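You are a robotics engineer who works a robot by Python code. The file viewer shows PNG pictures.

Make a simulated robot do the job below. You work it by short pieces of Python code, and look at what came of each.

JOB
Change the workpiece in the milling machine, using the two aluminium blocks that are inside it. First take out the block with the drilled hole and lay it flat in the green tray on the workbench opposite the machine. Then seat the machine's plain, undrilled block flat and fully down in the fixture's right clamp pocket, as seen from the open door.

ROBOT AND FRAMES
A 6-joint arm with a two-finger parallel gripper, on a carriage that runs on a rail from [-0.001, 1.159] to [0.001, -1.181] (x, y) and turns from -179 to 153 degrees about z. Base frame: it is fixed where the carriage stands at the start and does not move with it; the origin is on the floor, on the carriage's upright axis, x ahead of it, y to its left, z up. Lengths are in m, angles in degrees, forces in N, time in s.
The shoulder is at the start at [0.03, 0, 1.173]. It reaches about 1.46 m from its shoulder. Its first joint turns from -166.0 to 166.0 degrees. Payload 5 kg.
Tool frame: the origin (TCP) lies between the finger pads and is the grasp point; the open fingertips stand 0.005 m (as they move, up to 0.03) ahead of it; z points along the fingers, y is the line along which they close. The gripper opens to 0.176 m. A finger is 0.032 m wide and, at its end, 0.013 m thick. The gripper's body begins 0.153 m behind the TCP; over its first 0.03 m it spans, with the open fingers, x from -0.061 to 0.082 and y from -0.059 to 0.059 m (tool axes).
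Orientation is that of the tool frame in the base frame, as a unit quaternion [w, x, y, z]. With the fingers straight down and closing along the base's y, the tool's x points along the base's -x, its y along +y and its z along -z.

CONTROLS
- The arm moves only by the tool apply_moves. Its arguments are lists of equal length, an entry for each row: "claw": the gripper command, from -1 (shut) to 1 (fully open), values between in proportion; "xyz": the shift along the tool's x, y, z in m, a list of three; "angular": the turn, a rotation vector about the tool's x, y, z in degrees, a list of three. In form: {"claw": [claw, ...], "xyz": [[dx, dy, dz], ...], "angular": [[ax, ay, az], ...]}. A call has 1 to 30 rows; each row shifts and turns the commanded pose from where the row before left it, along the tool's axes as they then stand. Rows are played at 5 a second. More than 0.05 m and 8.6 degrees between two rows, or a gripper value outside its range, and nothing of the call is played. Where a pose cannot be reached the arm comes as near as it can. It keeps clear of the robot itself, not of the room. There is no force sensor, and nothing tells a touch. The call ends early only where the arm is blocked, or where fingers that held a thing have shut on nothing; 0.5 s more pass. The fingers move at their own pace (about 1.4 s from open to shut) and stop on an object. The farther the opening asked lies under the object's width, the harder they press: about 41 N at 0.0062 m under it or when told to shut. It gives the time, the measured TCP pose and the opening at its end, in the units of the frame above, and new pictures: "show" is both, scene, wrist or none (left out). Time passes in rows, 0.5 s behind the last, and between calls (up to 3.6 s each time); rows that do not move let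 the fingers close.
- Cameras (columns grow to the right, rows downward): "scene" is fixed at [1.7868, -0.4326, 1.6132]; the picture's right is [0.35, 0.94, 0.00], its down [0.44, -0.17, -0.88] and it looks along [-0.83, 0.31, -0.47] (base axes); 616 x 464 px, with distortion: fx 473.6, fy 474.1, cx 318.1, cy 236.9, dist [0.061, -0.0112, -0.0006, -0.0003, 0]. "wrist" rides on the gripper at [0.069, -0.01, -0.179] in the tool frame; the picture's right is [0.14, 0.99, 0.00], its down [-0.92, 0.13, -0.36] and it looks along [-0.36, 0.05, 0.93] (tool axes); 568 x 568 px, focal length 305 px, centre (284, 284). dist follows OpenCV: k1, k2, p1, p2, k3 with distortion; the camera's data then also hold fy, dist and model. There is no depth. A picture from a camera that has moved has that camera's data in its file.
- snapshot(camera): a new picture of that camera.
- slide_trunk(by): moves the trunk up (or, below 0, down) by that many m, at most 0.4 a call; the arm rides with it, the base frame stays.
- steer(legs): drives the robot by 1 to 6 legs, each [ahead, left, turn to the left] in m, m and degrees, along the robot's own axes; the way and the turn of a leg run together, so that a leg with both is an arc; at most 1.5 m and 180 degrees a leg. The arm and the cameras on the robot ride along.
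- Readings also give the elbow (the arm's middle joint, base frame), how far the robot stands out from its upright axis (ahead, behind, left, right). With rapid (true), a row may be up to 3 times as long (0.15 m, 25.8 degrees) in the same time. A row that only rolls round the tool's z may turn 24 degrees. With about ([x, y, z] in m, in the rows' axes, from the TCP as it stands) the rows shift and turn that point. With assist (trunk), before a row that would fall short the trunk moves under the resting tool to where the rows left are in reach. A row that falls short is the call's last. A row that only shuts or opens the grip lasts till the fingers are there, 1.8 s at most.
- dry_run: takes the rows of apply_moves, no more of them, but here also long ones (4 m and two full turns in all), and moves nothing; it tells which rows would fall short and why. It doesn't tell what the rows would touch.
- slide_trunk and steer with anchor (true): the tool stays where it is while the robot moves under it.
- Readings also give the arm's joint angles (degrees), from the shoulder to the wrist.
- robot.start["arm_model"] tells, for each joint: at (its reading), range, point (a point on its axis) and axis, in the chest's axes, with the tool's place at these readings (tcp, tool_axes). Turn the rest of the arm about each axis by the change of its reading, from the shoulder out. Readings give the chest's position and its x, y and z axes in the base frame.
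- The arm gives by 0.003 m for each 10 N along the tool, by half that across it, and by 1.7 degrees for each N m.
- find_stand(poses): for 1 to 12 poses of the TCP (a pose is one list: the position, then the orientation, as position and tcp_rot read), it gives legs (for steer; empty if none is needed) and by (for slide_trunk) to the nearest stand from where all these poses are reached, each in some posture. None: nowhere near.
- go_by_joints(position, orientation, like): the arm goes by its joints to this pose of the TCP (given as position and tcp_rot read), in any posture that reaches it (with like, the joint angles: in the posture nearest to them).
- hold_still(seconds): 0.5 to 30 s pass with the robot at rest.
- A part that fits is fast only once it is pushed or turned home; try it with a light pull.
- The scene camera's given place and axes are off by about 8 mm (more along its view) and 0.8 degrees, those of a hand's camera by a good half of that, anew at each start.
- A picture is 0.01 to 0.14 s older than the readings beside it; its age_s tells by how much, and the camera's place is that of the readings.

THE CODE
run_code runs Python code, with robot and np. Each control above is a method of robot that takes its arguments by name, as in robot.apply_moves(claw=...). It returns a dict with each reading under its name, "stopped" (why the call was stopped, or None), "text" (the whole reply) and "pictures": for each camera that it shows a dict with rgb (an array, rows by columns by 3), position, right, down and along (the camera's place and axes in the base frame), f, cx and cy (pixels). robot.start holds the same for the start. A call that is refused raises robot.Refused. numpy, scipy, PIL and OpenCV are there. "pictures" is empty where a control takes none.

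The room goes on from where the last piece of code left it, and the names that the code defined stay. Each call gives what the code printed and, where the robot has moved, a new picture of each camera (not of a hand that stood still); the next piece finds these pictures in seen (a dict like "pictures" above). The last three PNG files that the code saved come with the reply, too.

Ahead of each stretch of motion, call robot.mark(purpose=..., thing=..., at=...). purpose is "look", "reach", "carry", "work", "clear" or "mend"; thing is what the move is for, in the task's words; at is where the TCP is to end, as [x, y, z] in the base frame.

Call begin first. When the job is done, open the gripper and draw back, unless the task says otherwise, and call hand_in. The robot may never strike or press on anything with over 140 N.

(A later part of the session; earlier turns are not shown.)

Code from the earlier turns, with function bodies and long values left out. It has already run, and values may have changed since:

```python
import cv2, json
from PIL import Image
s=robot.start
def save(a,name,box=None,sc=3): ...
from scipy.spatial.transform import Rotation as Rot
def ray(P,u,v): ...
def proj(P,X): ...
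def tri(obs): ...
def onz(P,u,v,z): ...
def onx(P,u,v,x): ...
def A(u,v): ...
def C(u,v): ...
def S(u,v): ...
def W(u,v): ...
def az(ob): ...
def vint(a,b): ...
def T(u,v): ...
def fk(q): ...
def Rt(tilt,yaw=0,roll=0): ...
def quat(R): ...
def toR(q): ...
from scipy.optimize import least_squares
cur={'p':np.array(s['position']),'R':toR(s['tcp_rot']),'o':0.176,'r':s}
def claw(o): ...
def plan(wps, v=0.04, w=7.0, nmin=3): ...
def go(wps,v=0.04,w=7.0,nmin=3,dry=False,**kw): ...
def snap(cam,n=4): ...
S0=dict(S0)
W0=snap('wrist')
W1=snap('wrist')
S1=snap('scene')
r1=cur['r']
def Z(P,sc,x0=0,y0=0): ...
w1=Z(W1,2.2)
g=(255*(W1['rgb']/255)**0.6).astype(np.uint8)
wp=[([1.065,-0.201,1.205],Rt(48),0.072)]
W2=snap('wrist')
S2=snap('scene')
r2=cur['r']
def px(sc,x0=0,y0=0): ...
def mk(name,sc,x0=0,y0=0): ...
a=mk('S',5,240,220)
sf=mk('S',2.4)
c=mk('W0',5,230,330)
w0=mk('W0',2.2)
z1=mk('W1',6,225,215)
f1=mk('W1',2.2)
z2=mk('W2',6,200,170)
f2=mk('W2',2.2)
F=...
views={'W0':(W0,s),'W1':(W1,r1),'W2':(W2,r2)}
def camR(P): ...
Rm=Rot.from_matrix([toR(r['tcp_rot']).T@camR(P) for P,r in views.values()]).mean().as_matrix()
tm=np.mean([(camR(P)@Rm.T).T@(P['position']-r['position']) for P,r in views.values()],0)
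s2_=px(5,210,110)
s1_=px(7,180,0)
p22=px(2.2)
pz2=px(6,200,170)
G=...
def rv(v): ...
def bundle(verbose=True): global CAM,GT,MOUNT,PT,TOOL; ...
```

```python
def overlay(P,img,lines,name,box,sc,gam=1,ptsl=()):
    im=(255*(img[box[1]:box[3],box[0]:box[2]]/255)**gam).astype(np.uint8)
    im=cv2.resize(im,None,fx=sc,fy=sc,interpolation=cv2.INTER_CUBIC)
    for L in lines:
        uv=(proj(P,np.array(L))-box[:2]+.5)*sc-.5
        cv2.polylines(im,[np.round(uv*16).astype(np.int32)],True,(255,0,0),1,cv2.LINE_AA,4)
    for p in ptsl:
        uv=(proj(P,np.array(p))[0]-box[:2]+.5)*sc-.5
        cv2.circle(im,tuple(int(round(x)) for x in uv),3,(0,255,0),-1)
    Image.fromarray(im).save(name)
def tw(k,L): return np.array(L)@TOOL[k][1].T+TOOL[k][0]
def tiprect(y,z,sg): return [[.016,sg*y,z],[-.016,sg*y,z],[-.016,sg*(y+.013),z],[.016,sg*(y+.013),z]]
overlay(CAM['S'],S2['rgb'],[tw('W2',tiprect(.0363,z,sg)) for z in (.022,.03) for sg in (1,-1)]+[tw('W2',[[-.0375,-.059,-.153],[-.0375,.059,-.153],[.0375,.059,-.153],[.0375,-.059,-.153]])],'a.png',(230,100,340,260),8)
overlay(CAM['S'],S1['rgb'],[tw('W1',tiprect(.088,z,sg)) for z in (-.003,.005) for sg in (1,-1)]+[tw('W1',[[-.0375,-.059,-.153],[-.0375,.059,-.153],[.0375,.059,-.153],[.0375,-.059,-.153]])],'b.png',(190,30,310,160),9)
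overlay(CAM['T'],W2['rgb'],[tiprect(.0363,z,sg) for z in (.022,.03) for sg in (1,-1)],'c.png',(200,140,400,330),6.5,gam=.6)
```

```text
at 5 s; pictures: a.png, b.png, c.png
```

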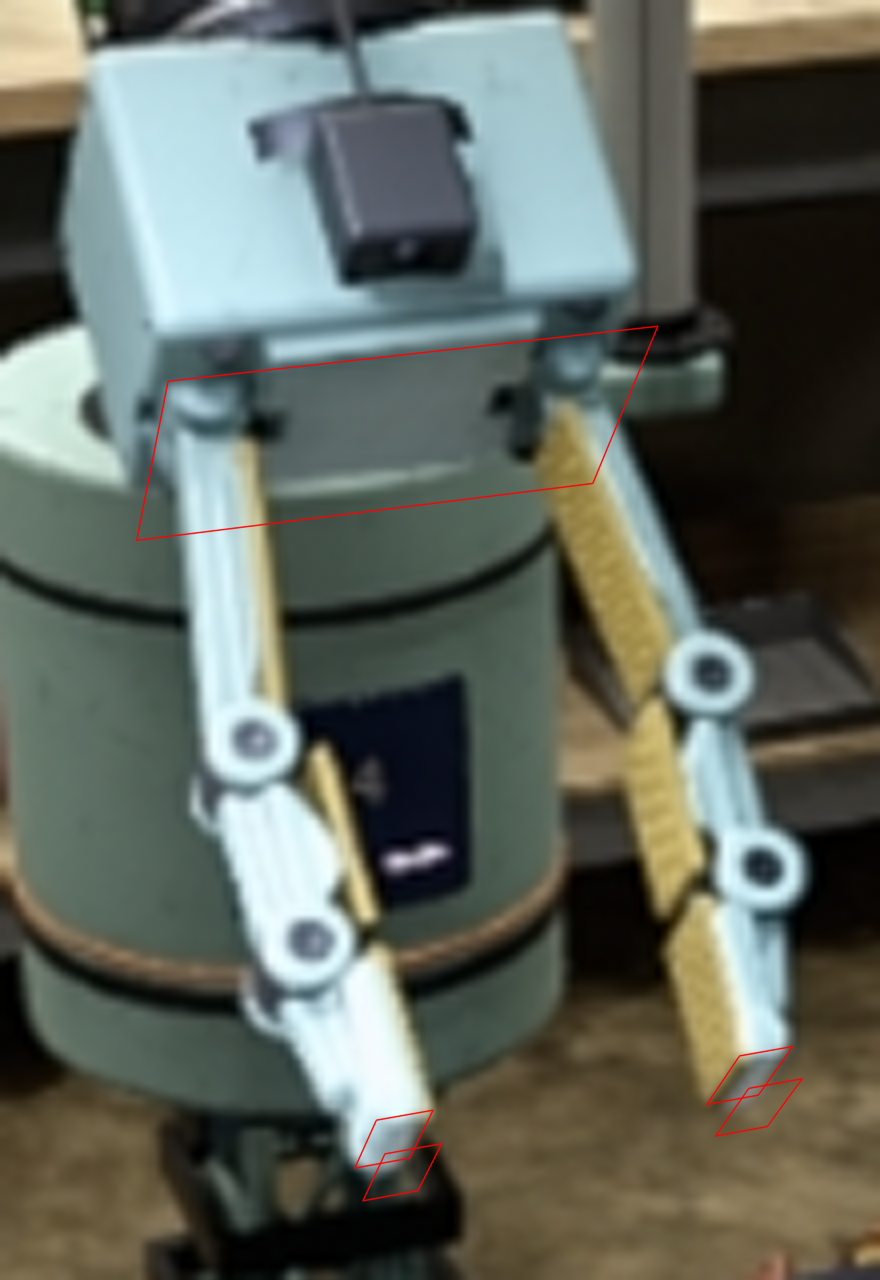

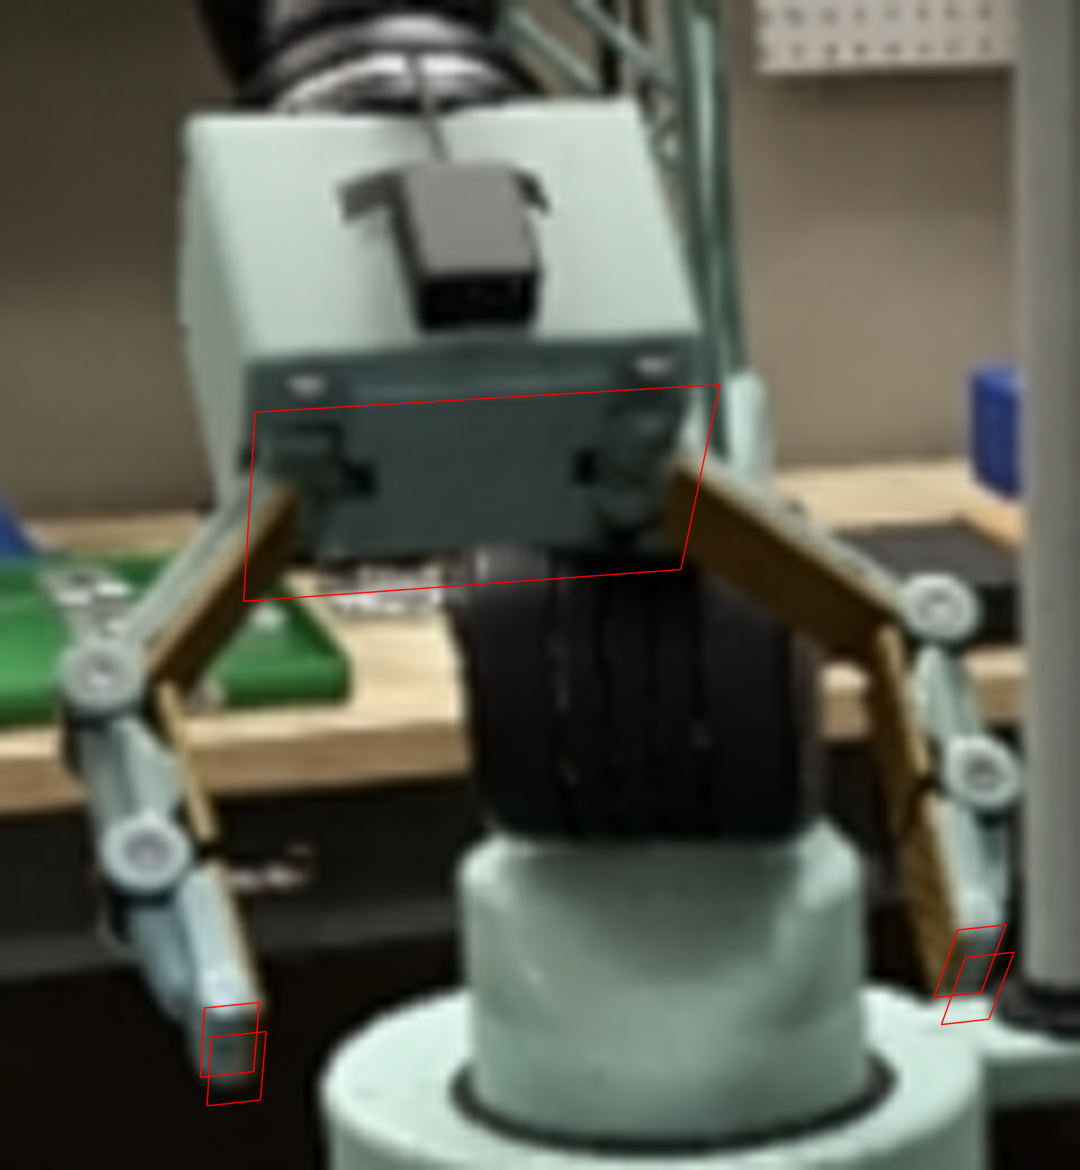

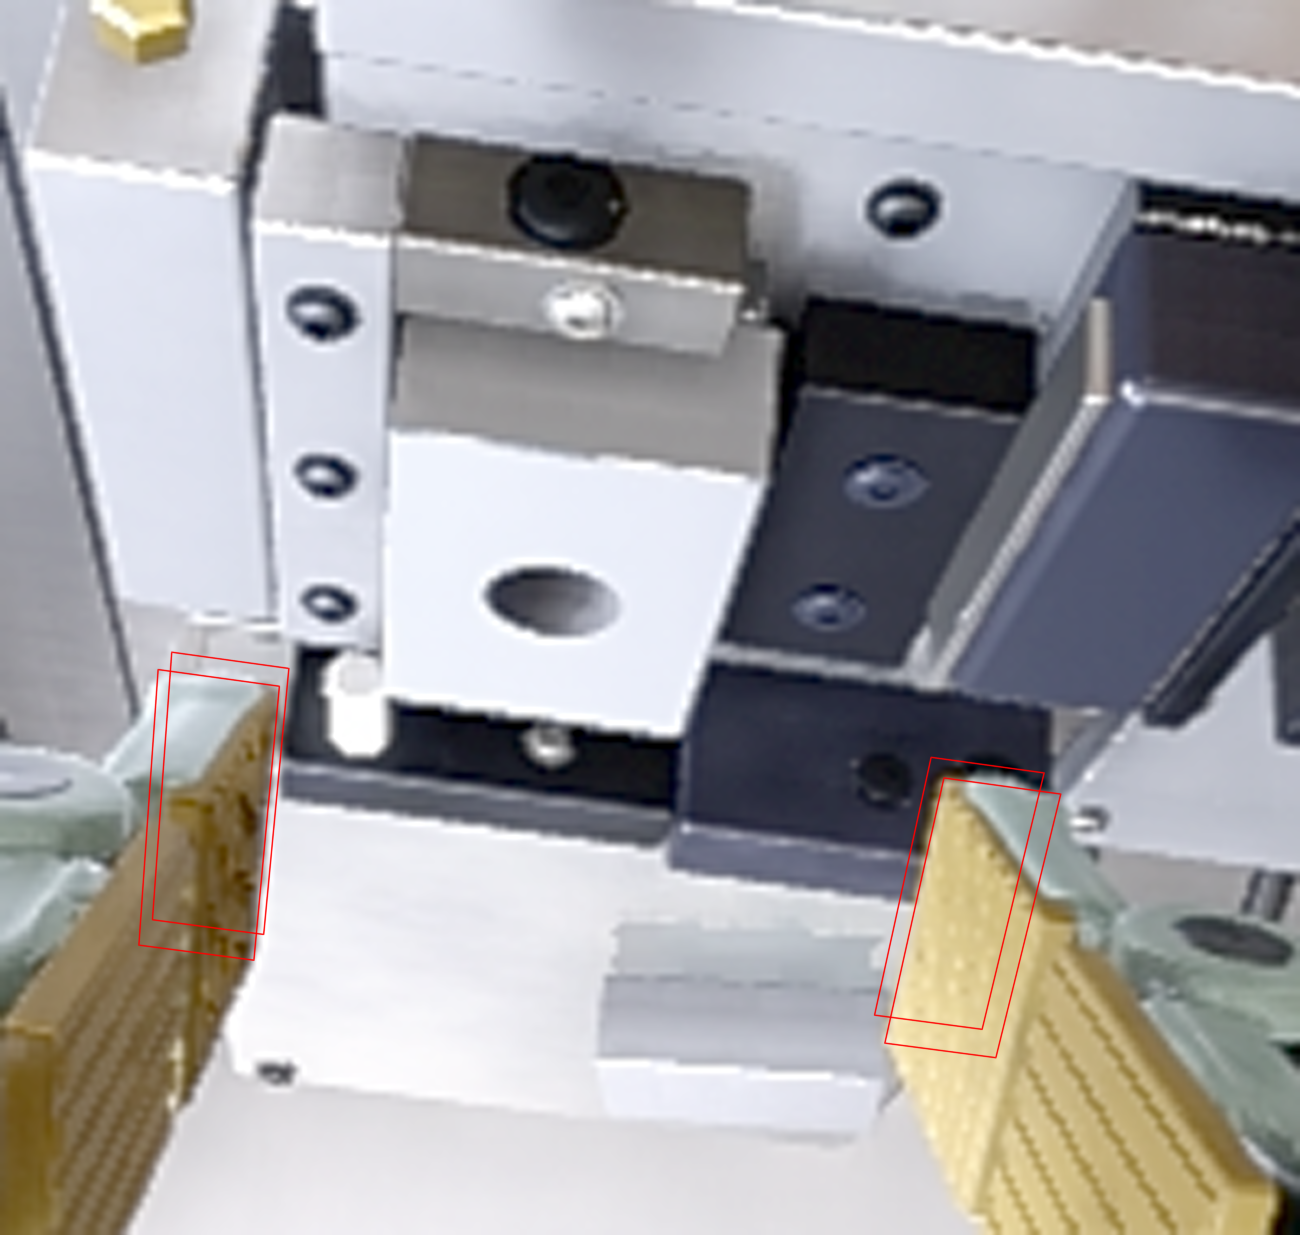

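```python
def T3(*obs): return tri([(CAM[n],u,v) for n,u,v in obs])
def OZ(ob,z): return onz(CAM[ob[0]],ob[1],ob[2],z)
y2=mk('W2',6.5,200,140)
print('cyl near',T3(a(440,210),y2(1098,400)),'far',T3(a(512,305),y2(935,678)))
print('rail far',T3(a(270,478),y2(285,636)),'rail near',T3(a(180,312),y2(256,222),z1(170,203),c(216,668)))
print('side bar',T3(a(180,377),y2(238,185)),T3(a(280,575),y2(272,622)))
print('back bar',T3(a(305,510),y2(283,797)),T3(a(520,447),y2(668,864)))
print('pin',T3(a(318,458),y2(358,735)))
for n,p in dict(railin0=(397,236),railin1=(378,645),stopA=(403,312),stopB=(718,353),stopC=(741,288),jaw0=(801,389),jaw1=(722,640)).items(): print(n,OZ(y2(*p),1.109))
for n,p in dict(Lfar0=(897,315),Lfar1=(995,288),Lfar2=(1018,308),Lnear0=(793,205),Lnear1=(885,183),Lrail=(1000,283),Ljaw0=(775,218),Ljaw1=(860,308),Rfar0=(340,452),Rfar1=(441,432)).items(): print(n,OZ(a(*p),1.109))
print(TOOL['W2'][0],Rot.from_matrix(TOOL['W2'][1]@Rt(48).T).as_rotvec(degrees=True),TOOL['W1'][0],TOOL['W0'][0])
for r in (s,r1,r2):
    p,R,_=fk(r['joint angles']);print(p+r['chest position'],Rot.from_matrix(R@Rt(48).T).as_rotvec(degrees=True))
print('nozzle',T3(f1(720,908),f2(797,1031)),T3(f1(705,930),f2(772,1068)),'cutter',T3(f1(706,927),f2(757,1018)),'slab',T3(f1(535,919),f2(507,1059)),'bar',T3(f1(631,902),f2(667,1051)))
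```

```text
cyl near (array([ 1.0729, -0.1439,  1.123 ]), [0.0003, 0.0003]) far (array([ 1.1439, -0.144 ,  1.1235]), [0.0007, 0.0007])
rail far (array([ 1.1883, -0.2498,  1.107 ]), [0.0005, 0.0005]) rail near (array([ 1.0818, -0.2502,  1.1065]), [0.0011, 0.0012, 0.0004, 0.0003])
side bar (array([ 1.0973, -0.2559,  1.0888]), [0.0007, 0.0007]) (array([ 1.2162, -0.2559,  1.0893]), [0.0004, 0.0004])
back bar (array([ 1.2252, -0.2494,  1.1213]), [0.0006, 0.0006]) (array([ 1.2238, -0.1744,  1.1253]), [0.0, 0.0])
pin (array([ 1.1984, -0.2356,  1.1191]), [0.0009, 0.0009])
railin0 [ 1.0787 -0.2312  1.109 ]
railin1 [ 1.1835 -0.2326  1.109 ]
stopA [ 1.0931 -0.2302  1.109 ]
stopB [ 1.0922 -0.1885  1.109 ]
stopC [ 1.079  -0.1878  1.109 ]
jaw0 [ 1.0972 -0.1764  1.109 ]
jaw1 [ 1.1658 -0.1752  1.109 ]
Lfar0 [ 1.1794 -0.003   1.109 ]
Lfar1 [1.1763 0.0411 1.109 ]
Lfar2 [1.1908 0.0416 1.109 ]
Lnear0 [ 1.0972 -0.0011  1.109 ]
Lnear1 [1.095  0.0422 1.109 ]
Lrail [1.1741 0.0448 1.109 ]
Ljaw0 [ 1.1034 -0.0126  1.109 ]
Ljaw1 [ 1.1706 -0.0134  1.109 ]
Rfar0 [ 1.1855 -0.2243  1.109 ]
Rfar1 [ 1.1871 -0.1879  1.109 ]
[ 1.0636 -0.1988  1.2046] [ 0.1286  0.2126 -0.0459] [ 0.7788 -0.1988  1.2806] [ 0.6014 -0.2907  1.3559]
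[ 0.6012 -0.2918  1.3557] [ 0.0869 48.0949 -0.0805]
[ 0.7776 -0.2     1.2797] [-0.071  0.24   0.084]
[ 1.0632 -0.1994  1.2033] [0.0725 0.3352 0.0176]
nozzle (array([ 1.463 , -0.015 ,  1.3688]), [0.0003, 0.0003]) (array([ 1.4682, -0.0317,  1.3957]), [0.0014, 0.0014]) cutter (array([1.7237, 0.0253, 1.4025]), [0.0014, 0.0014]) slab (array([ 1.4433, -0.2344,  1.4021]), [0.0001, 0.0001]) bar (array([ 1.3562, -0.1341,  1.3702]), [0.0005, 0.0005])
at 5 s; pictures: none, as the robot has not moved
```

```python
cur['p']=np.array([1.0635,-0.1989,1.2044])
robot.mark(purpose='reach',thing='block with the drilled hole',at=[1.129,-0.2048,1.139])
go([([1.118,-0.2048,1.163],Rt(48),0.064),([1.129,-0.2048,1.139],Rt(48),0.064)],v=0.02)
W3=snap('wrist');S3=snap('scene');r3=cur['r']
save(W3['rgb'],'b.png',(200,190,420,370),6)
save(S3['rgb'],'c.png',(250,210,390,340),8)
```

```text
clock: 6.5
position: [1.1293, -0.2052, 1.1401]
tcp_rot: [0.408, -0.002, 0.913, -0.001]
opening: 0.063
joint angles: [13.5, 43.1, 0.0, 84.9, 65.2, 11.0, -74.1]
elbow: [0.492, -0.1135, 1.6196]
joints allow a turn about the tool's z of: [250.0, -100.0]
trunk travel left (down, up): [-0.14, 0.21]
robot x, y, heading: [-0.0003, -0.0015, 0.3]
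stands out: [1.162, 0.247, 1.389, 1.412]
chest position: [-0.0004, -0.0005, 1.1726]
chest axes: [[1.0, 0.0, 0.0001], [0.0, 1.0, 0.0], [-0.0001, 0.0, 1.0]]
stopped None err mm [ 0.3 -0.4  1.1] deg [-0.1979 -0.1577  0.1628]
at 7 s; pictures: scene, wrist, b.png, c.png
```

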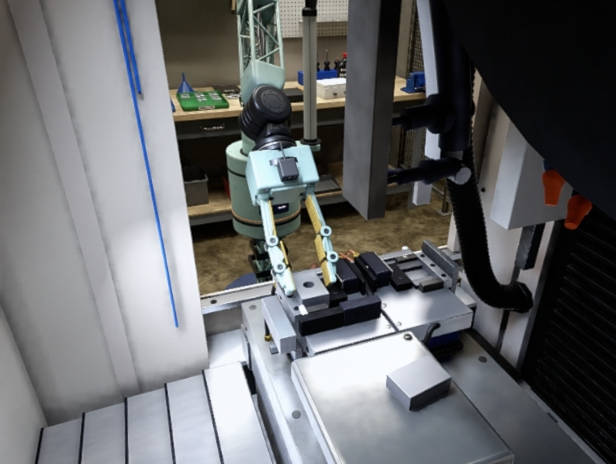

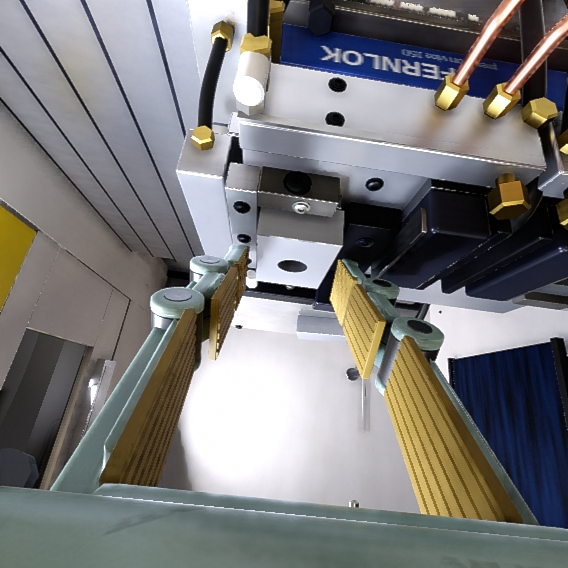

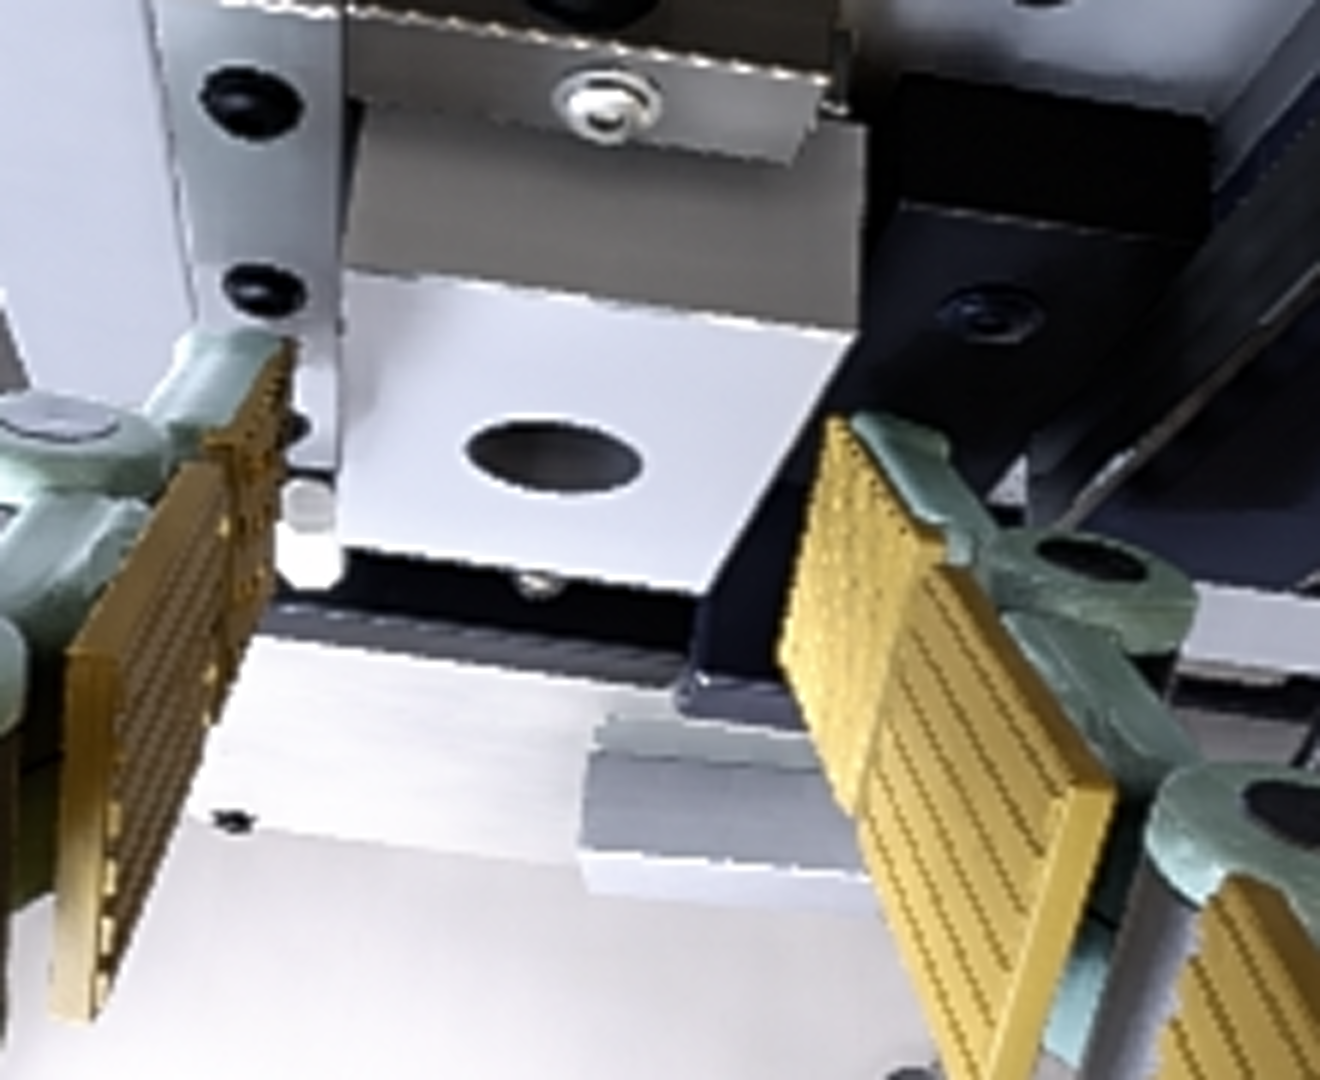

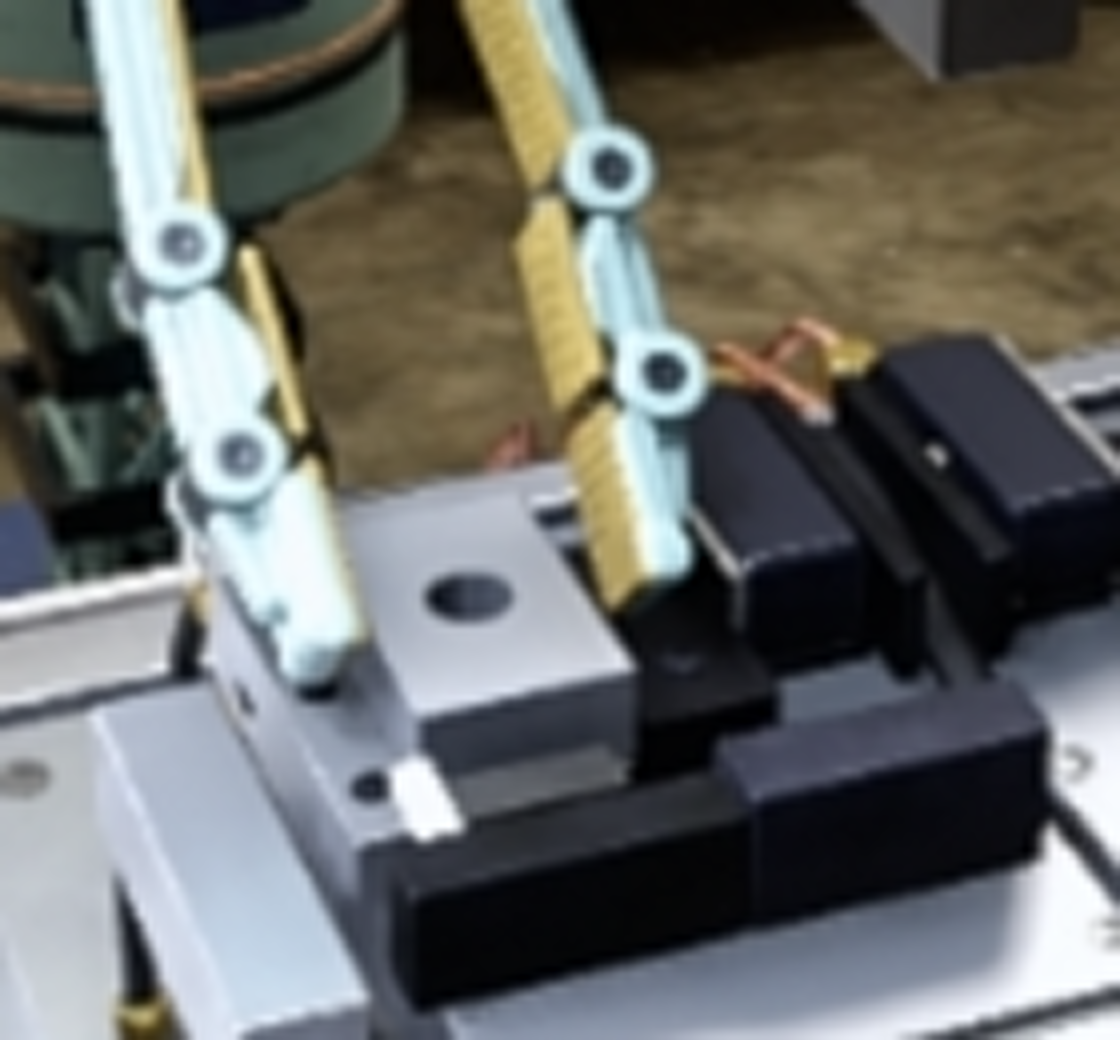

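```python
def grip(o):
    r=robot.apply_moves(claw=[claw(o)],xyz=[[0,0,0]],angular=[[0,0,0]]);cur.update(o=o,r=r);print('opening',r['opening'],r['position'],r['stopped']);return r
grip(0.0)
W4=snap('wrist');S4=snap('scene');r4=cur['r']
robot.mark(purpose='carry',thing='block with the drilled hole',at=[-1.30,-0.05,0.96])
if 0.044<r4['opening']<0.053:
    go([([1.129,-0.2048,1.159],Rt(48),0),([1.122,-0.2048,1.195],Rt(48),0)],v=0.015)
W5=snap('wrist');S5=snap('scene');r5=cur['r']
save((255*(W5['rgb']/255)**.7).astype(np.uint8),'b.png',(200,130,420,330),6)
save((255*(S5['rgb']/255)**.7).astype(np.uint8),'c.png',(250,210,390,340),8)
```

```text
opening 0.0501 [1.1293, -0.2051, 1.1401] None
clock: 9.0
position: [1.1234, -0.2052, 1.1962]
tcp_rot: [0.407, -0.001, 0.914, -0.001]
opening: 0.0501
joint angles: [13.6, 40.0, 0.0, 83.5, 48.0, 13.6, -56.5]
elbow: [0.4701, -0.1073, 1.6396]
joints allow a turn about the tool's z of: [230.0, -120.0]
trunk travel left (down, up): [-0.14, 0.21]
robot x, y, heading: [-0.0003, -0.0015, 0.3]
stands out: [1.155, 0.247, 1.389, 1.412]
chest position: [-0.0003, -0.0005, 1.1726]
chest axes: [[1.0, 0.0, -0.0001], [0.0, 1.0, 0.0], [0.0001, 0.0, 1.0]]
stopped None err mm [ 1.4 -0.4  1.2] deg [-0.1512 -0.0064  0.058 ]
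at 9 s; pictures: scene, wrist, b.png, c.png
```

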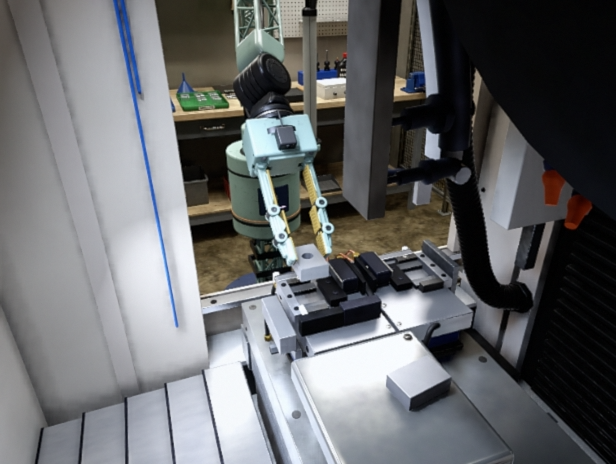

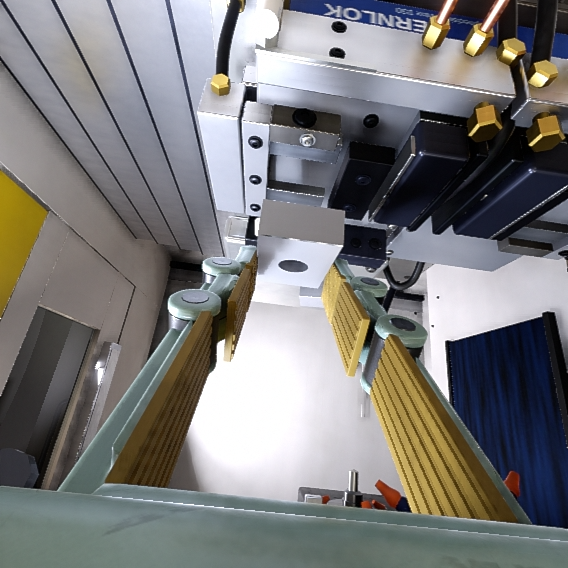

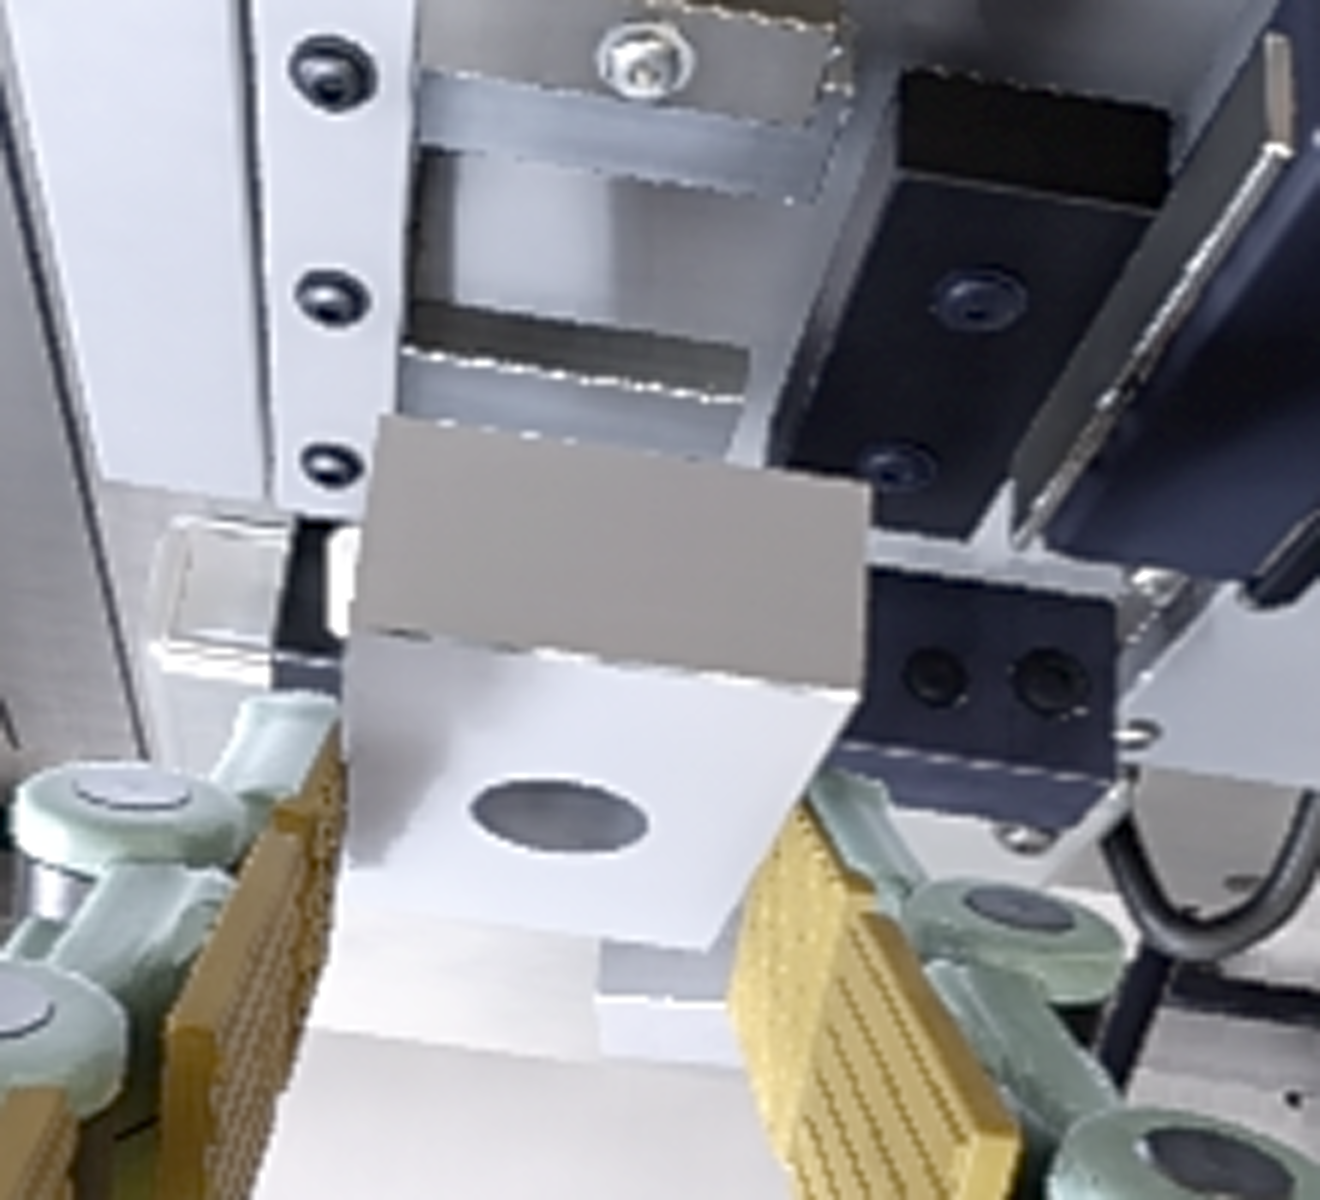

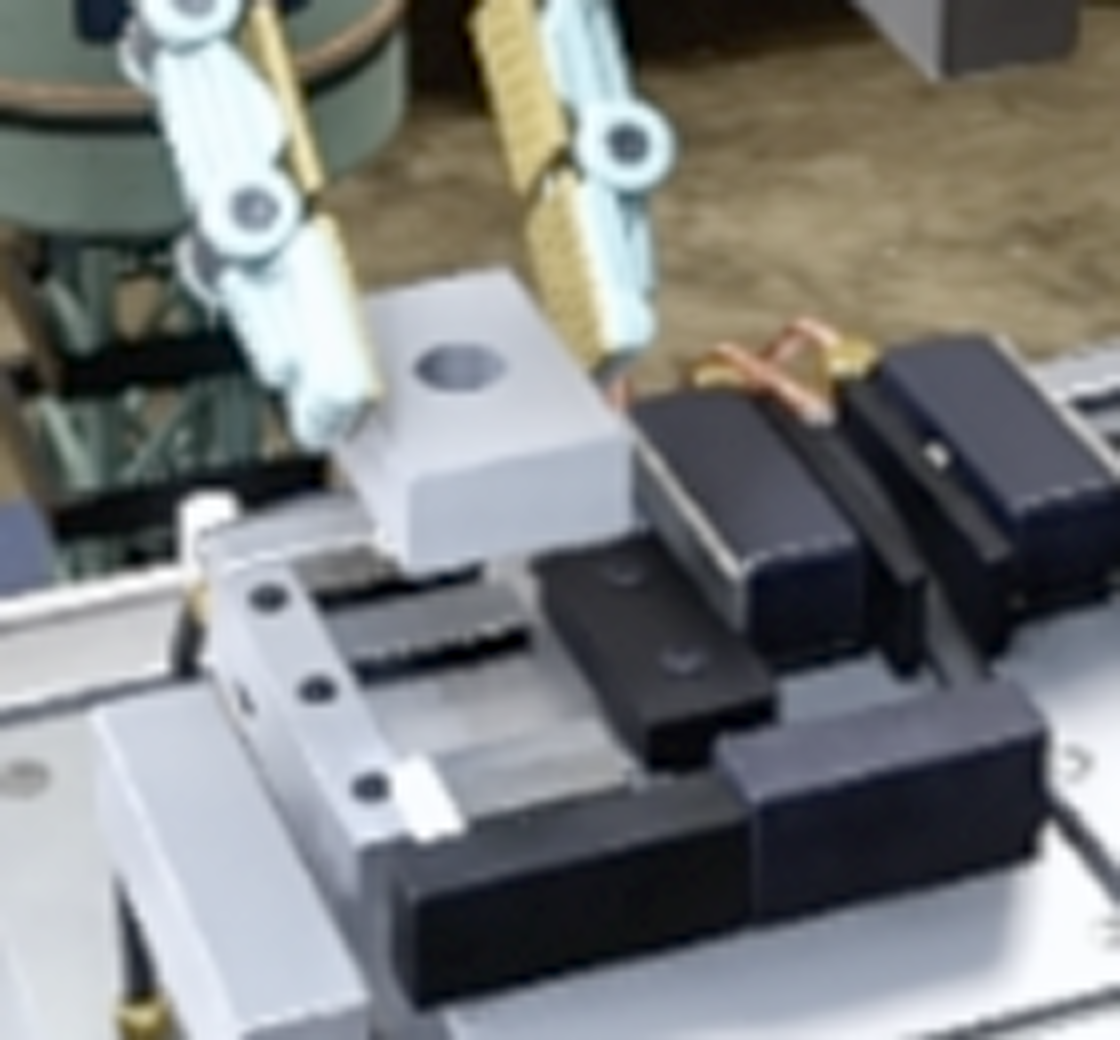

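```python
print('posts',OZ(w0(388,465),0),OZ(w0(145,423),0),OZ(w0(548,478),0))
print('jamb',vint((CAM['W0'],)+w0(487,615)[1:],(CAM['S'],)+sf(430,400)[1:]))
wp=[([1.0,-0.2048,1.225],Rt(48),0),([0.62,-0.19,1.25],Rt(48),0)]
go(wp,dry=True)
r=go(wp)
```

```text
posts [ 0.8202 -0.81    0.    ] [ 0.8043 -1.3436  0.    ] [ 0.7981 -0.4493  0.    ]
jamb [ 0.6839 -0.3697]
14 rows every row is in reach
clock: 12.3
position: [0.6197, -0.1915, 1.2519]
tcp_rot: [0.406, 0.0, 0.914, -0.001]
opening: 0.0501
joint angles: [29.0, 2.2, 0.0, 140.1, 106.2, 21.9, -127.8]
elbow: [0.0913, -0.0338, 1.8195]
joints allow a turn about the tool's z of: [300.0, -40.0]
trunk travel left (down, up): [-0.14, 0.21]
robot x, y, heading: [-0.0003, -0.0015, 0.3]
stands out: [0.654, 0.247, 1.389, 1.412]
chest position: [-0.0004, -0.0005, 1.1725]
chest axes: [[1.0, 0.0, -0.0001], [0.0, 1.0, 0.0], [0.0001, 0.0, 1.0]]
stopped None err mm [-0.3 -1.5  1.9] deg [-0.1047  0.0983 -0.0466]
at 12 s; pictures: scene, wrist
```

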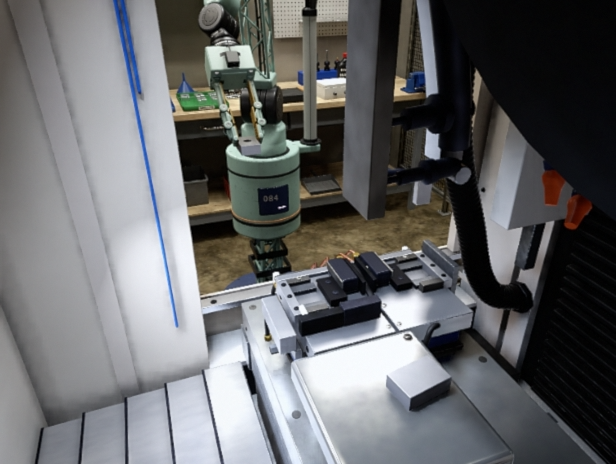

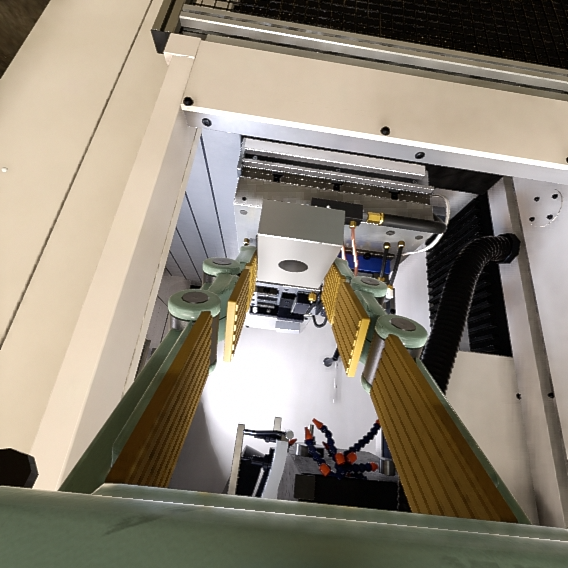

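```python
W6=snap('wrist');r6=cur['r']
r=robot.steer(legs=[[0,0,-160]]);print(r['text'],r['stopped'])
def toolpose(P):
    R=camR(P)@Rm.T;return P['position']-R@tm,R
def sync(r):
    P=robot.snapshot(camera='wrist')['pictures']['wrist'];p,R=toolpose(P)
    cur.update(p=(p+np.array(r['position']))/2,R=Rot.from_matrix([R,toR(r['tcp_rot'])]).mean().as_matrix(),r=r)
    print('sync',cur['p'],Rot.from_matrix(cur['R']@np.diag([-1.,1,-1])).as_euler('ZYX',degrees=True))
def cal(P):
    p,R=toolpose(P);Q=dict(P);Rc=R@MOUNT[1];Q.update(position=p+R@MOUNT[0],right=Rc[:,0],down=Rc[:,1],along=Rc[:,2]);return Q
sync(r)
W7=snap('wrist');S7=snap('scene');r7=r
save(W7['rgb'],'a.png',None,2.2)
```

```text
clock: 19.1
position: [-0.6501, -0.0252, 1.2516]
tcp_rot: [0.069, 0.901, 0.155, -0.4]
opening: 0.0501
joint angles: [29.1, 2.3, 0.0, 140.0, 105.8, 22.1, -127.6]
elbow: [-0.0995, -0.0004, 1.821]
trunk travel left (down, up): [-0.14, 0.21]
robot x, y, heading: [0.0032, -0.0005, -160.4]
stands out: [0.654, 0.585, 1.377, 1.355]
chest position: [-0.0005, -0.0005, 1.1725]
chest axes: [[-0.9439, -0.3303, 0.0], [0.3303, -0.9439, 0.0001], [-0.0001, 0.0, 1.0]] None
sync [-0.6502 -0.0245  1.2522] [-160.5438  -47.9074    0.0353]
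at 19 s; pictures: scene, wrist, a.png
```

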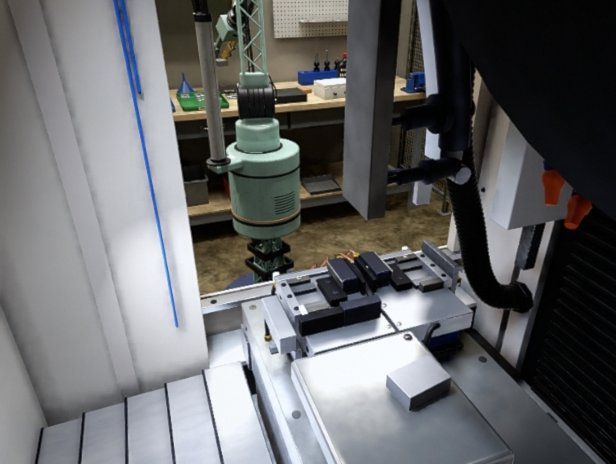

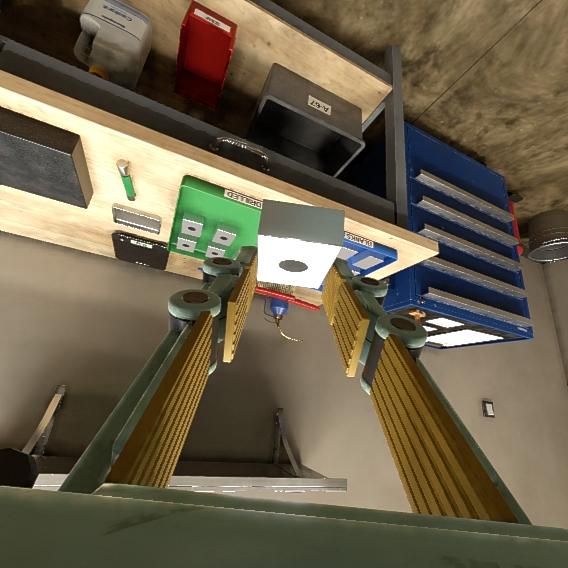

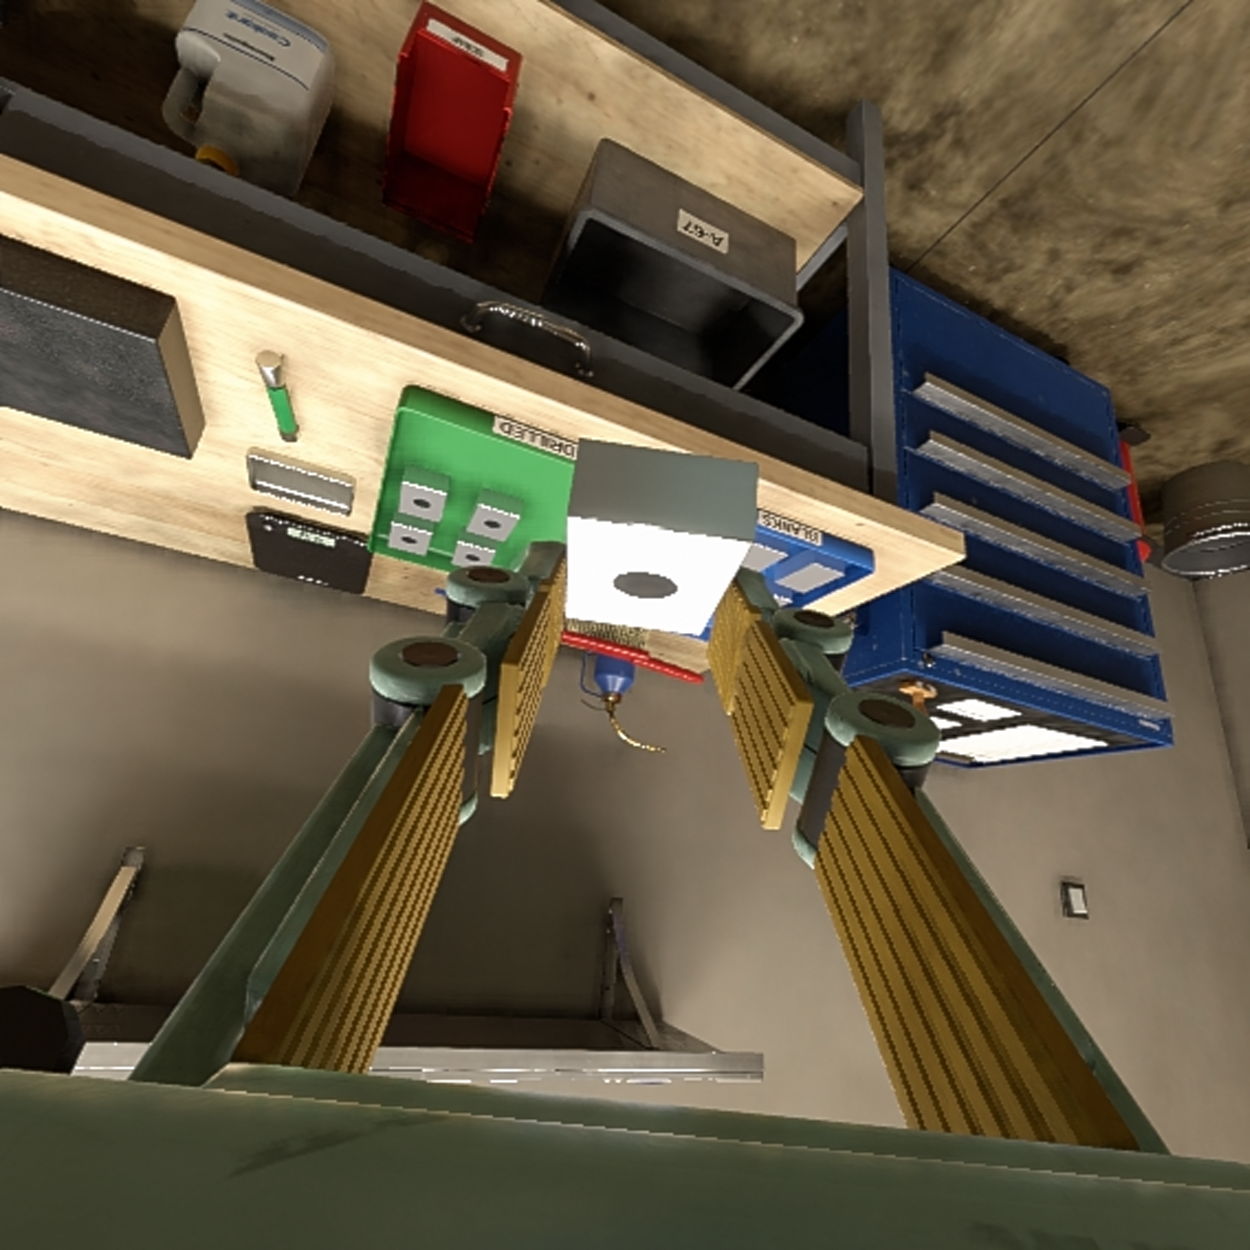

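```python
CAM['W7']=cal(W7);f7=mk('W7',2.2);t_=mk('S',14,160,65)
print('tray front +y bottom',T3(t_(960,600),f7(408,386)))
print('label +y',T3(t_(762,590),f7(494,424)))
print('blk',T3(t_(785,452),f7(422,503)),T3(t_(585,468),f7(493,522)))
print('handle',T3(mk('S',6,160,60)(385,400),f7(475,318)))
for z in (0.87,0.9):
    print([OZ(t_(*p),z) for p in [(340,648),(965,600)]],OZ(f7(408,386),z))
print(robot.find_stand(poses=[[-1.28,-0.04,0.93]+quat(Rt(48,180))])['text'])
```

```text
tray front +y bottom (array([-1.0361,  0.0616,  0.9224]), [0.0044, 0.0044])
label +y (array([-1.0344, -0.0205,  0.9324]), [0.0043, 0.0043])
blk (array([-1.1967,  0.0193,  0.9514]), [0.0044, 0.0044]) (array([-1.2028, -0.0648,  0.9473]), [0.0063, 0.0063])
handle (array([-1.0375,  0.0218,  0.8152]), [0.0008, 0.0008])
[array([-1.2597, -0.177 ,  0.87  ]), array([-1.2591,  0.0983,  0.87  ])] [-1.1058  0.0675  0.87  ]
[array([-1.1352, -0.1875,  0.9   ]), array([-1.1347,  0.0766,  0.9   ])] [-1.0644  0.0665  0.9   ]
legs: []
by: 0.0
at 19 s; pictures: scene, wrist
```

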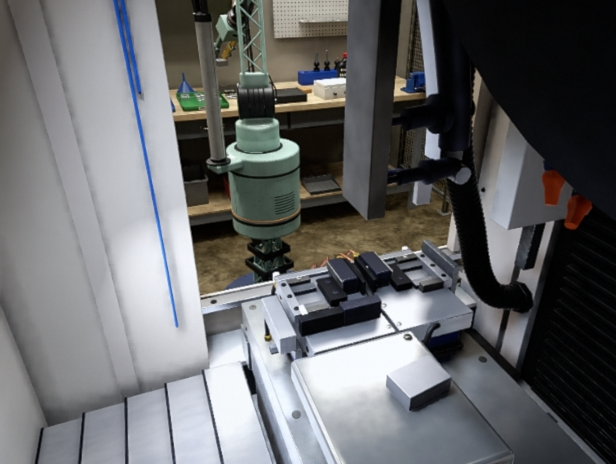

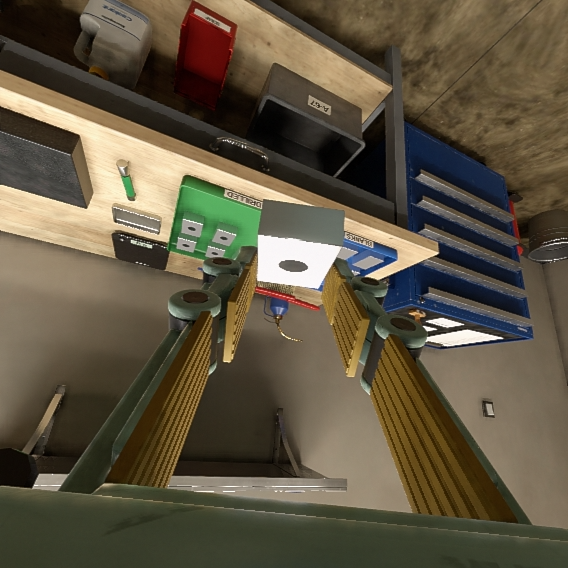

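```python
robot.mark(purpose='carry',thing='block with the drilled hole',at=[-1.10,-0.065,0.965])
wp=[([-1.06,-0.065,1.055],Rt(48,180),0)]
go(wp,dry=True)
go(wp)
W8=snap('wrist');S8=snap('scene');r8=cur['r']
save(W8['rgb'],'a.png',None,2.2)
save(W7['rgb'],'b.png',(160,165,280,275),10)
```

```text
13 rows would fall short: row 9, 10, 12 (row 9: joint 4 at its end (1 is at the shoulder); short by 0.011 m and 1.0 degrees; another posture of the arm reaches the last pose; with assist the robot looks for a place from which the rows are in reach)
clock: 22.1
position: [-0.9383, -0.0516, 1.1134]
tcp_rot: [0.026, 0.913, 0.05, -0.404]
opening: 0.0501
joint angles: [18.2, 30.7, 0.0, 116.2, 163.8, 15.1, -167.6]
elbow: [-0.398, -0.019, 1.7092]
out of reach, approached as far as the arm can: row 9 (row 9: joint 4 at its end (1 is at the shoulder); short by 0.01 m and 1.0 degrees)
joints allow a turn about the tool's z of: [340.0, 0.0]
trunk travel left (down, up): [-0.14, 0.21]
robot x, y, heading: [0.0032, -0.0005, -160.4]
stands out: [0.942, 0.586, 1.377, 1.355]
chest position: [-0.0006, -0.0006, 1.1726]
chest axes: [[-0.9437, -0.3309, -0.0001], [0.3309, -0.9437, 0.0], [-0.0001, -0.0001, 1.0]]
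stopped None err mm [121.7  13.4  58.4] deg [-0.3916 -0.2612  6.4496]
at 22 s; pictures: scene, wrist, a.png, b.png
```

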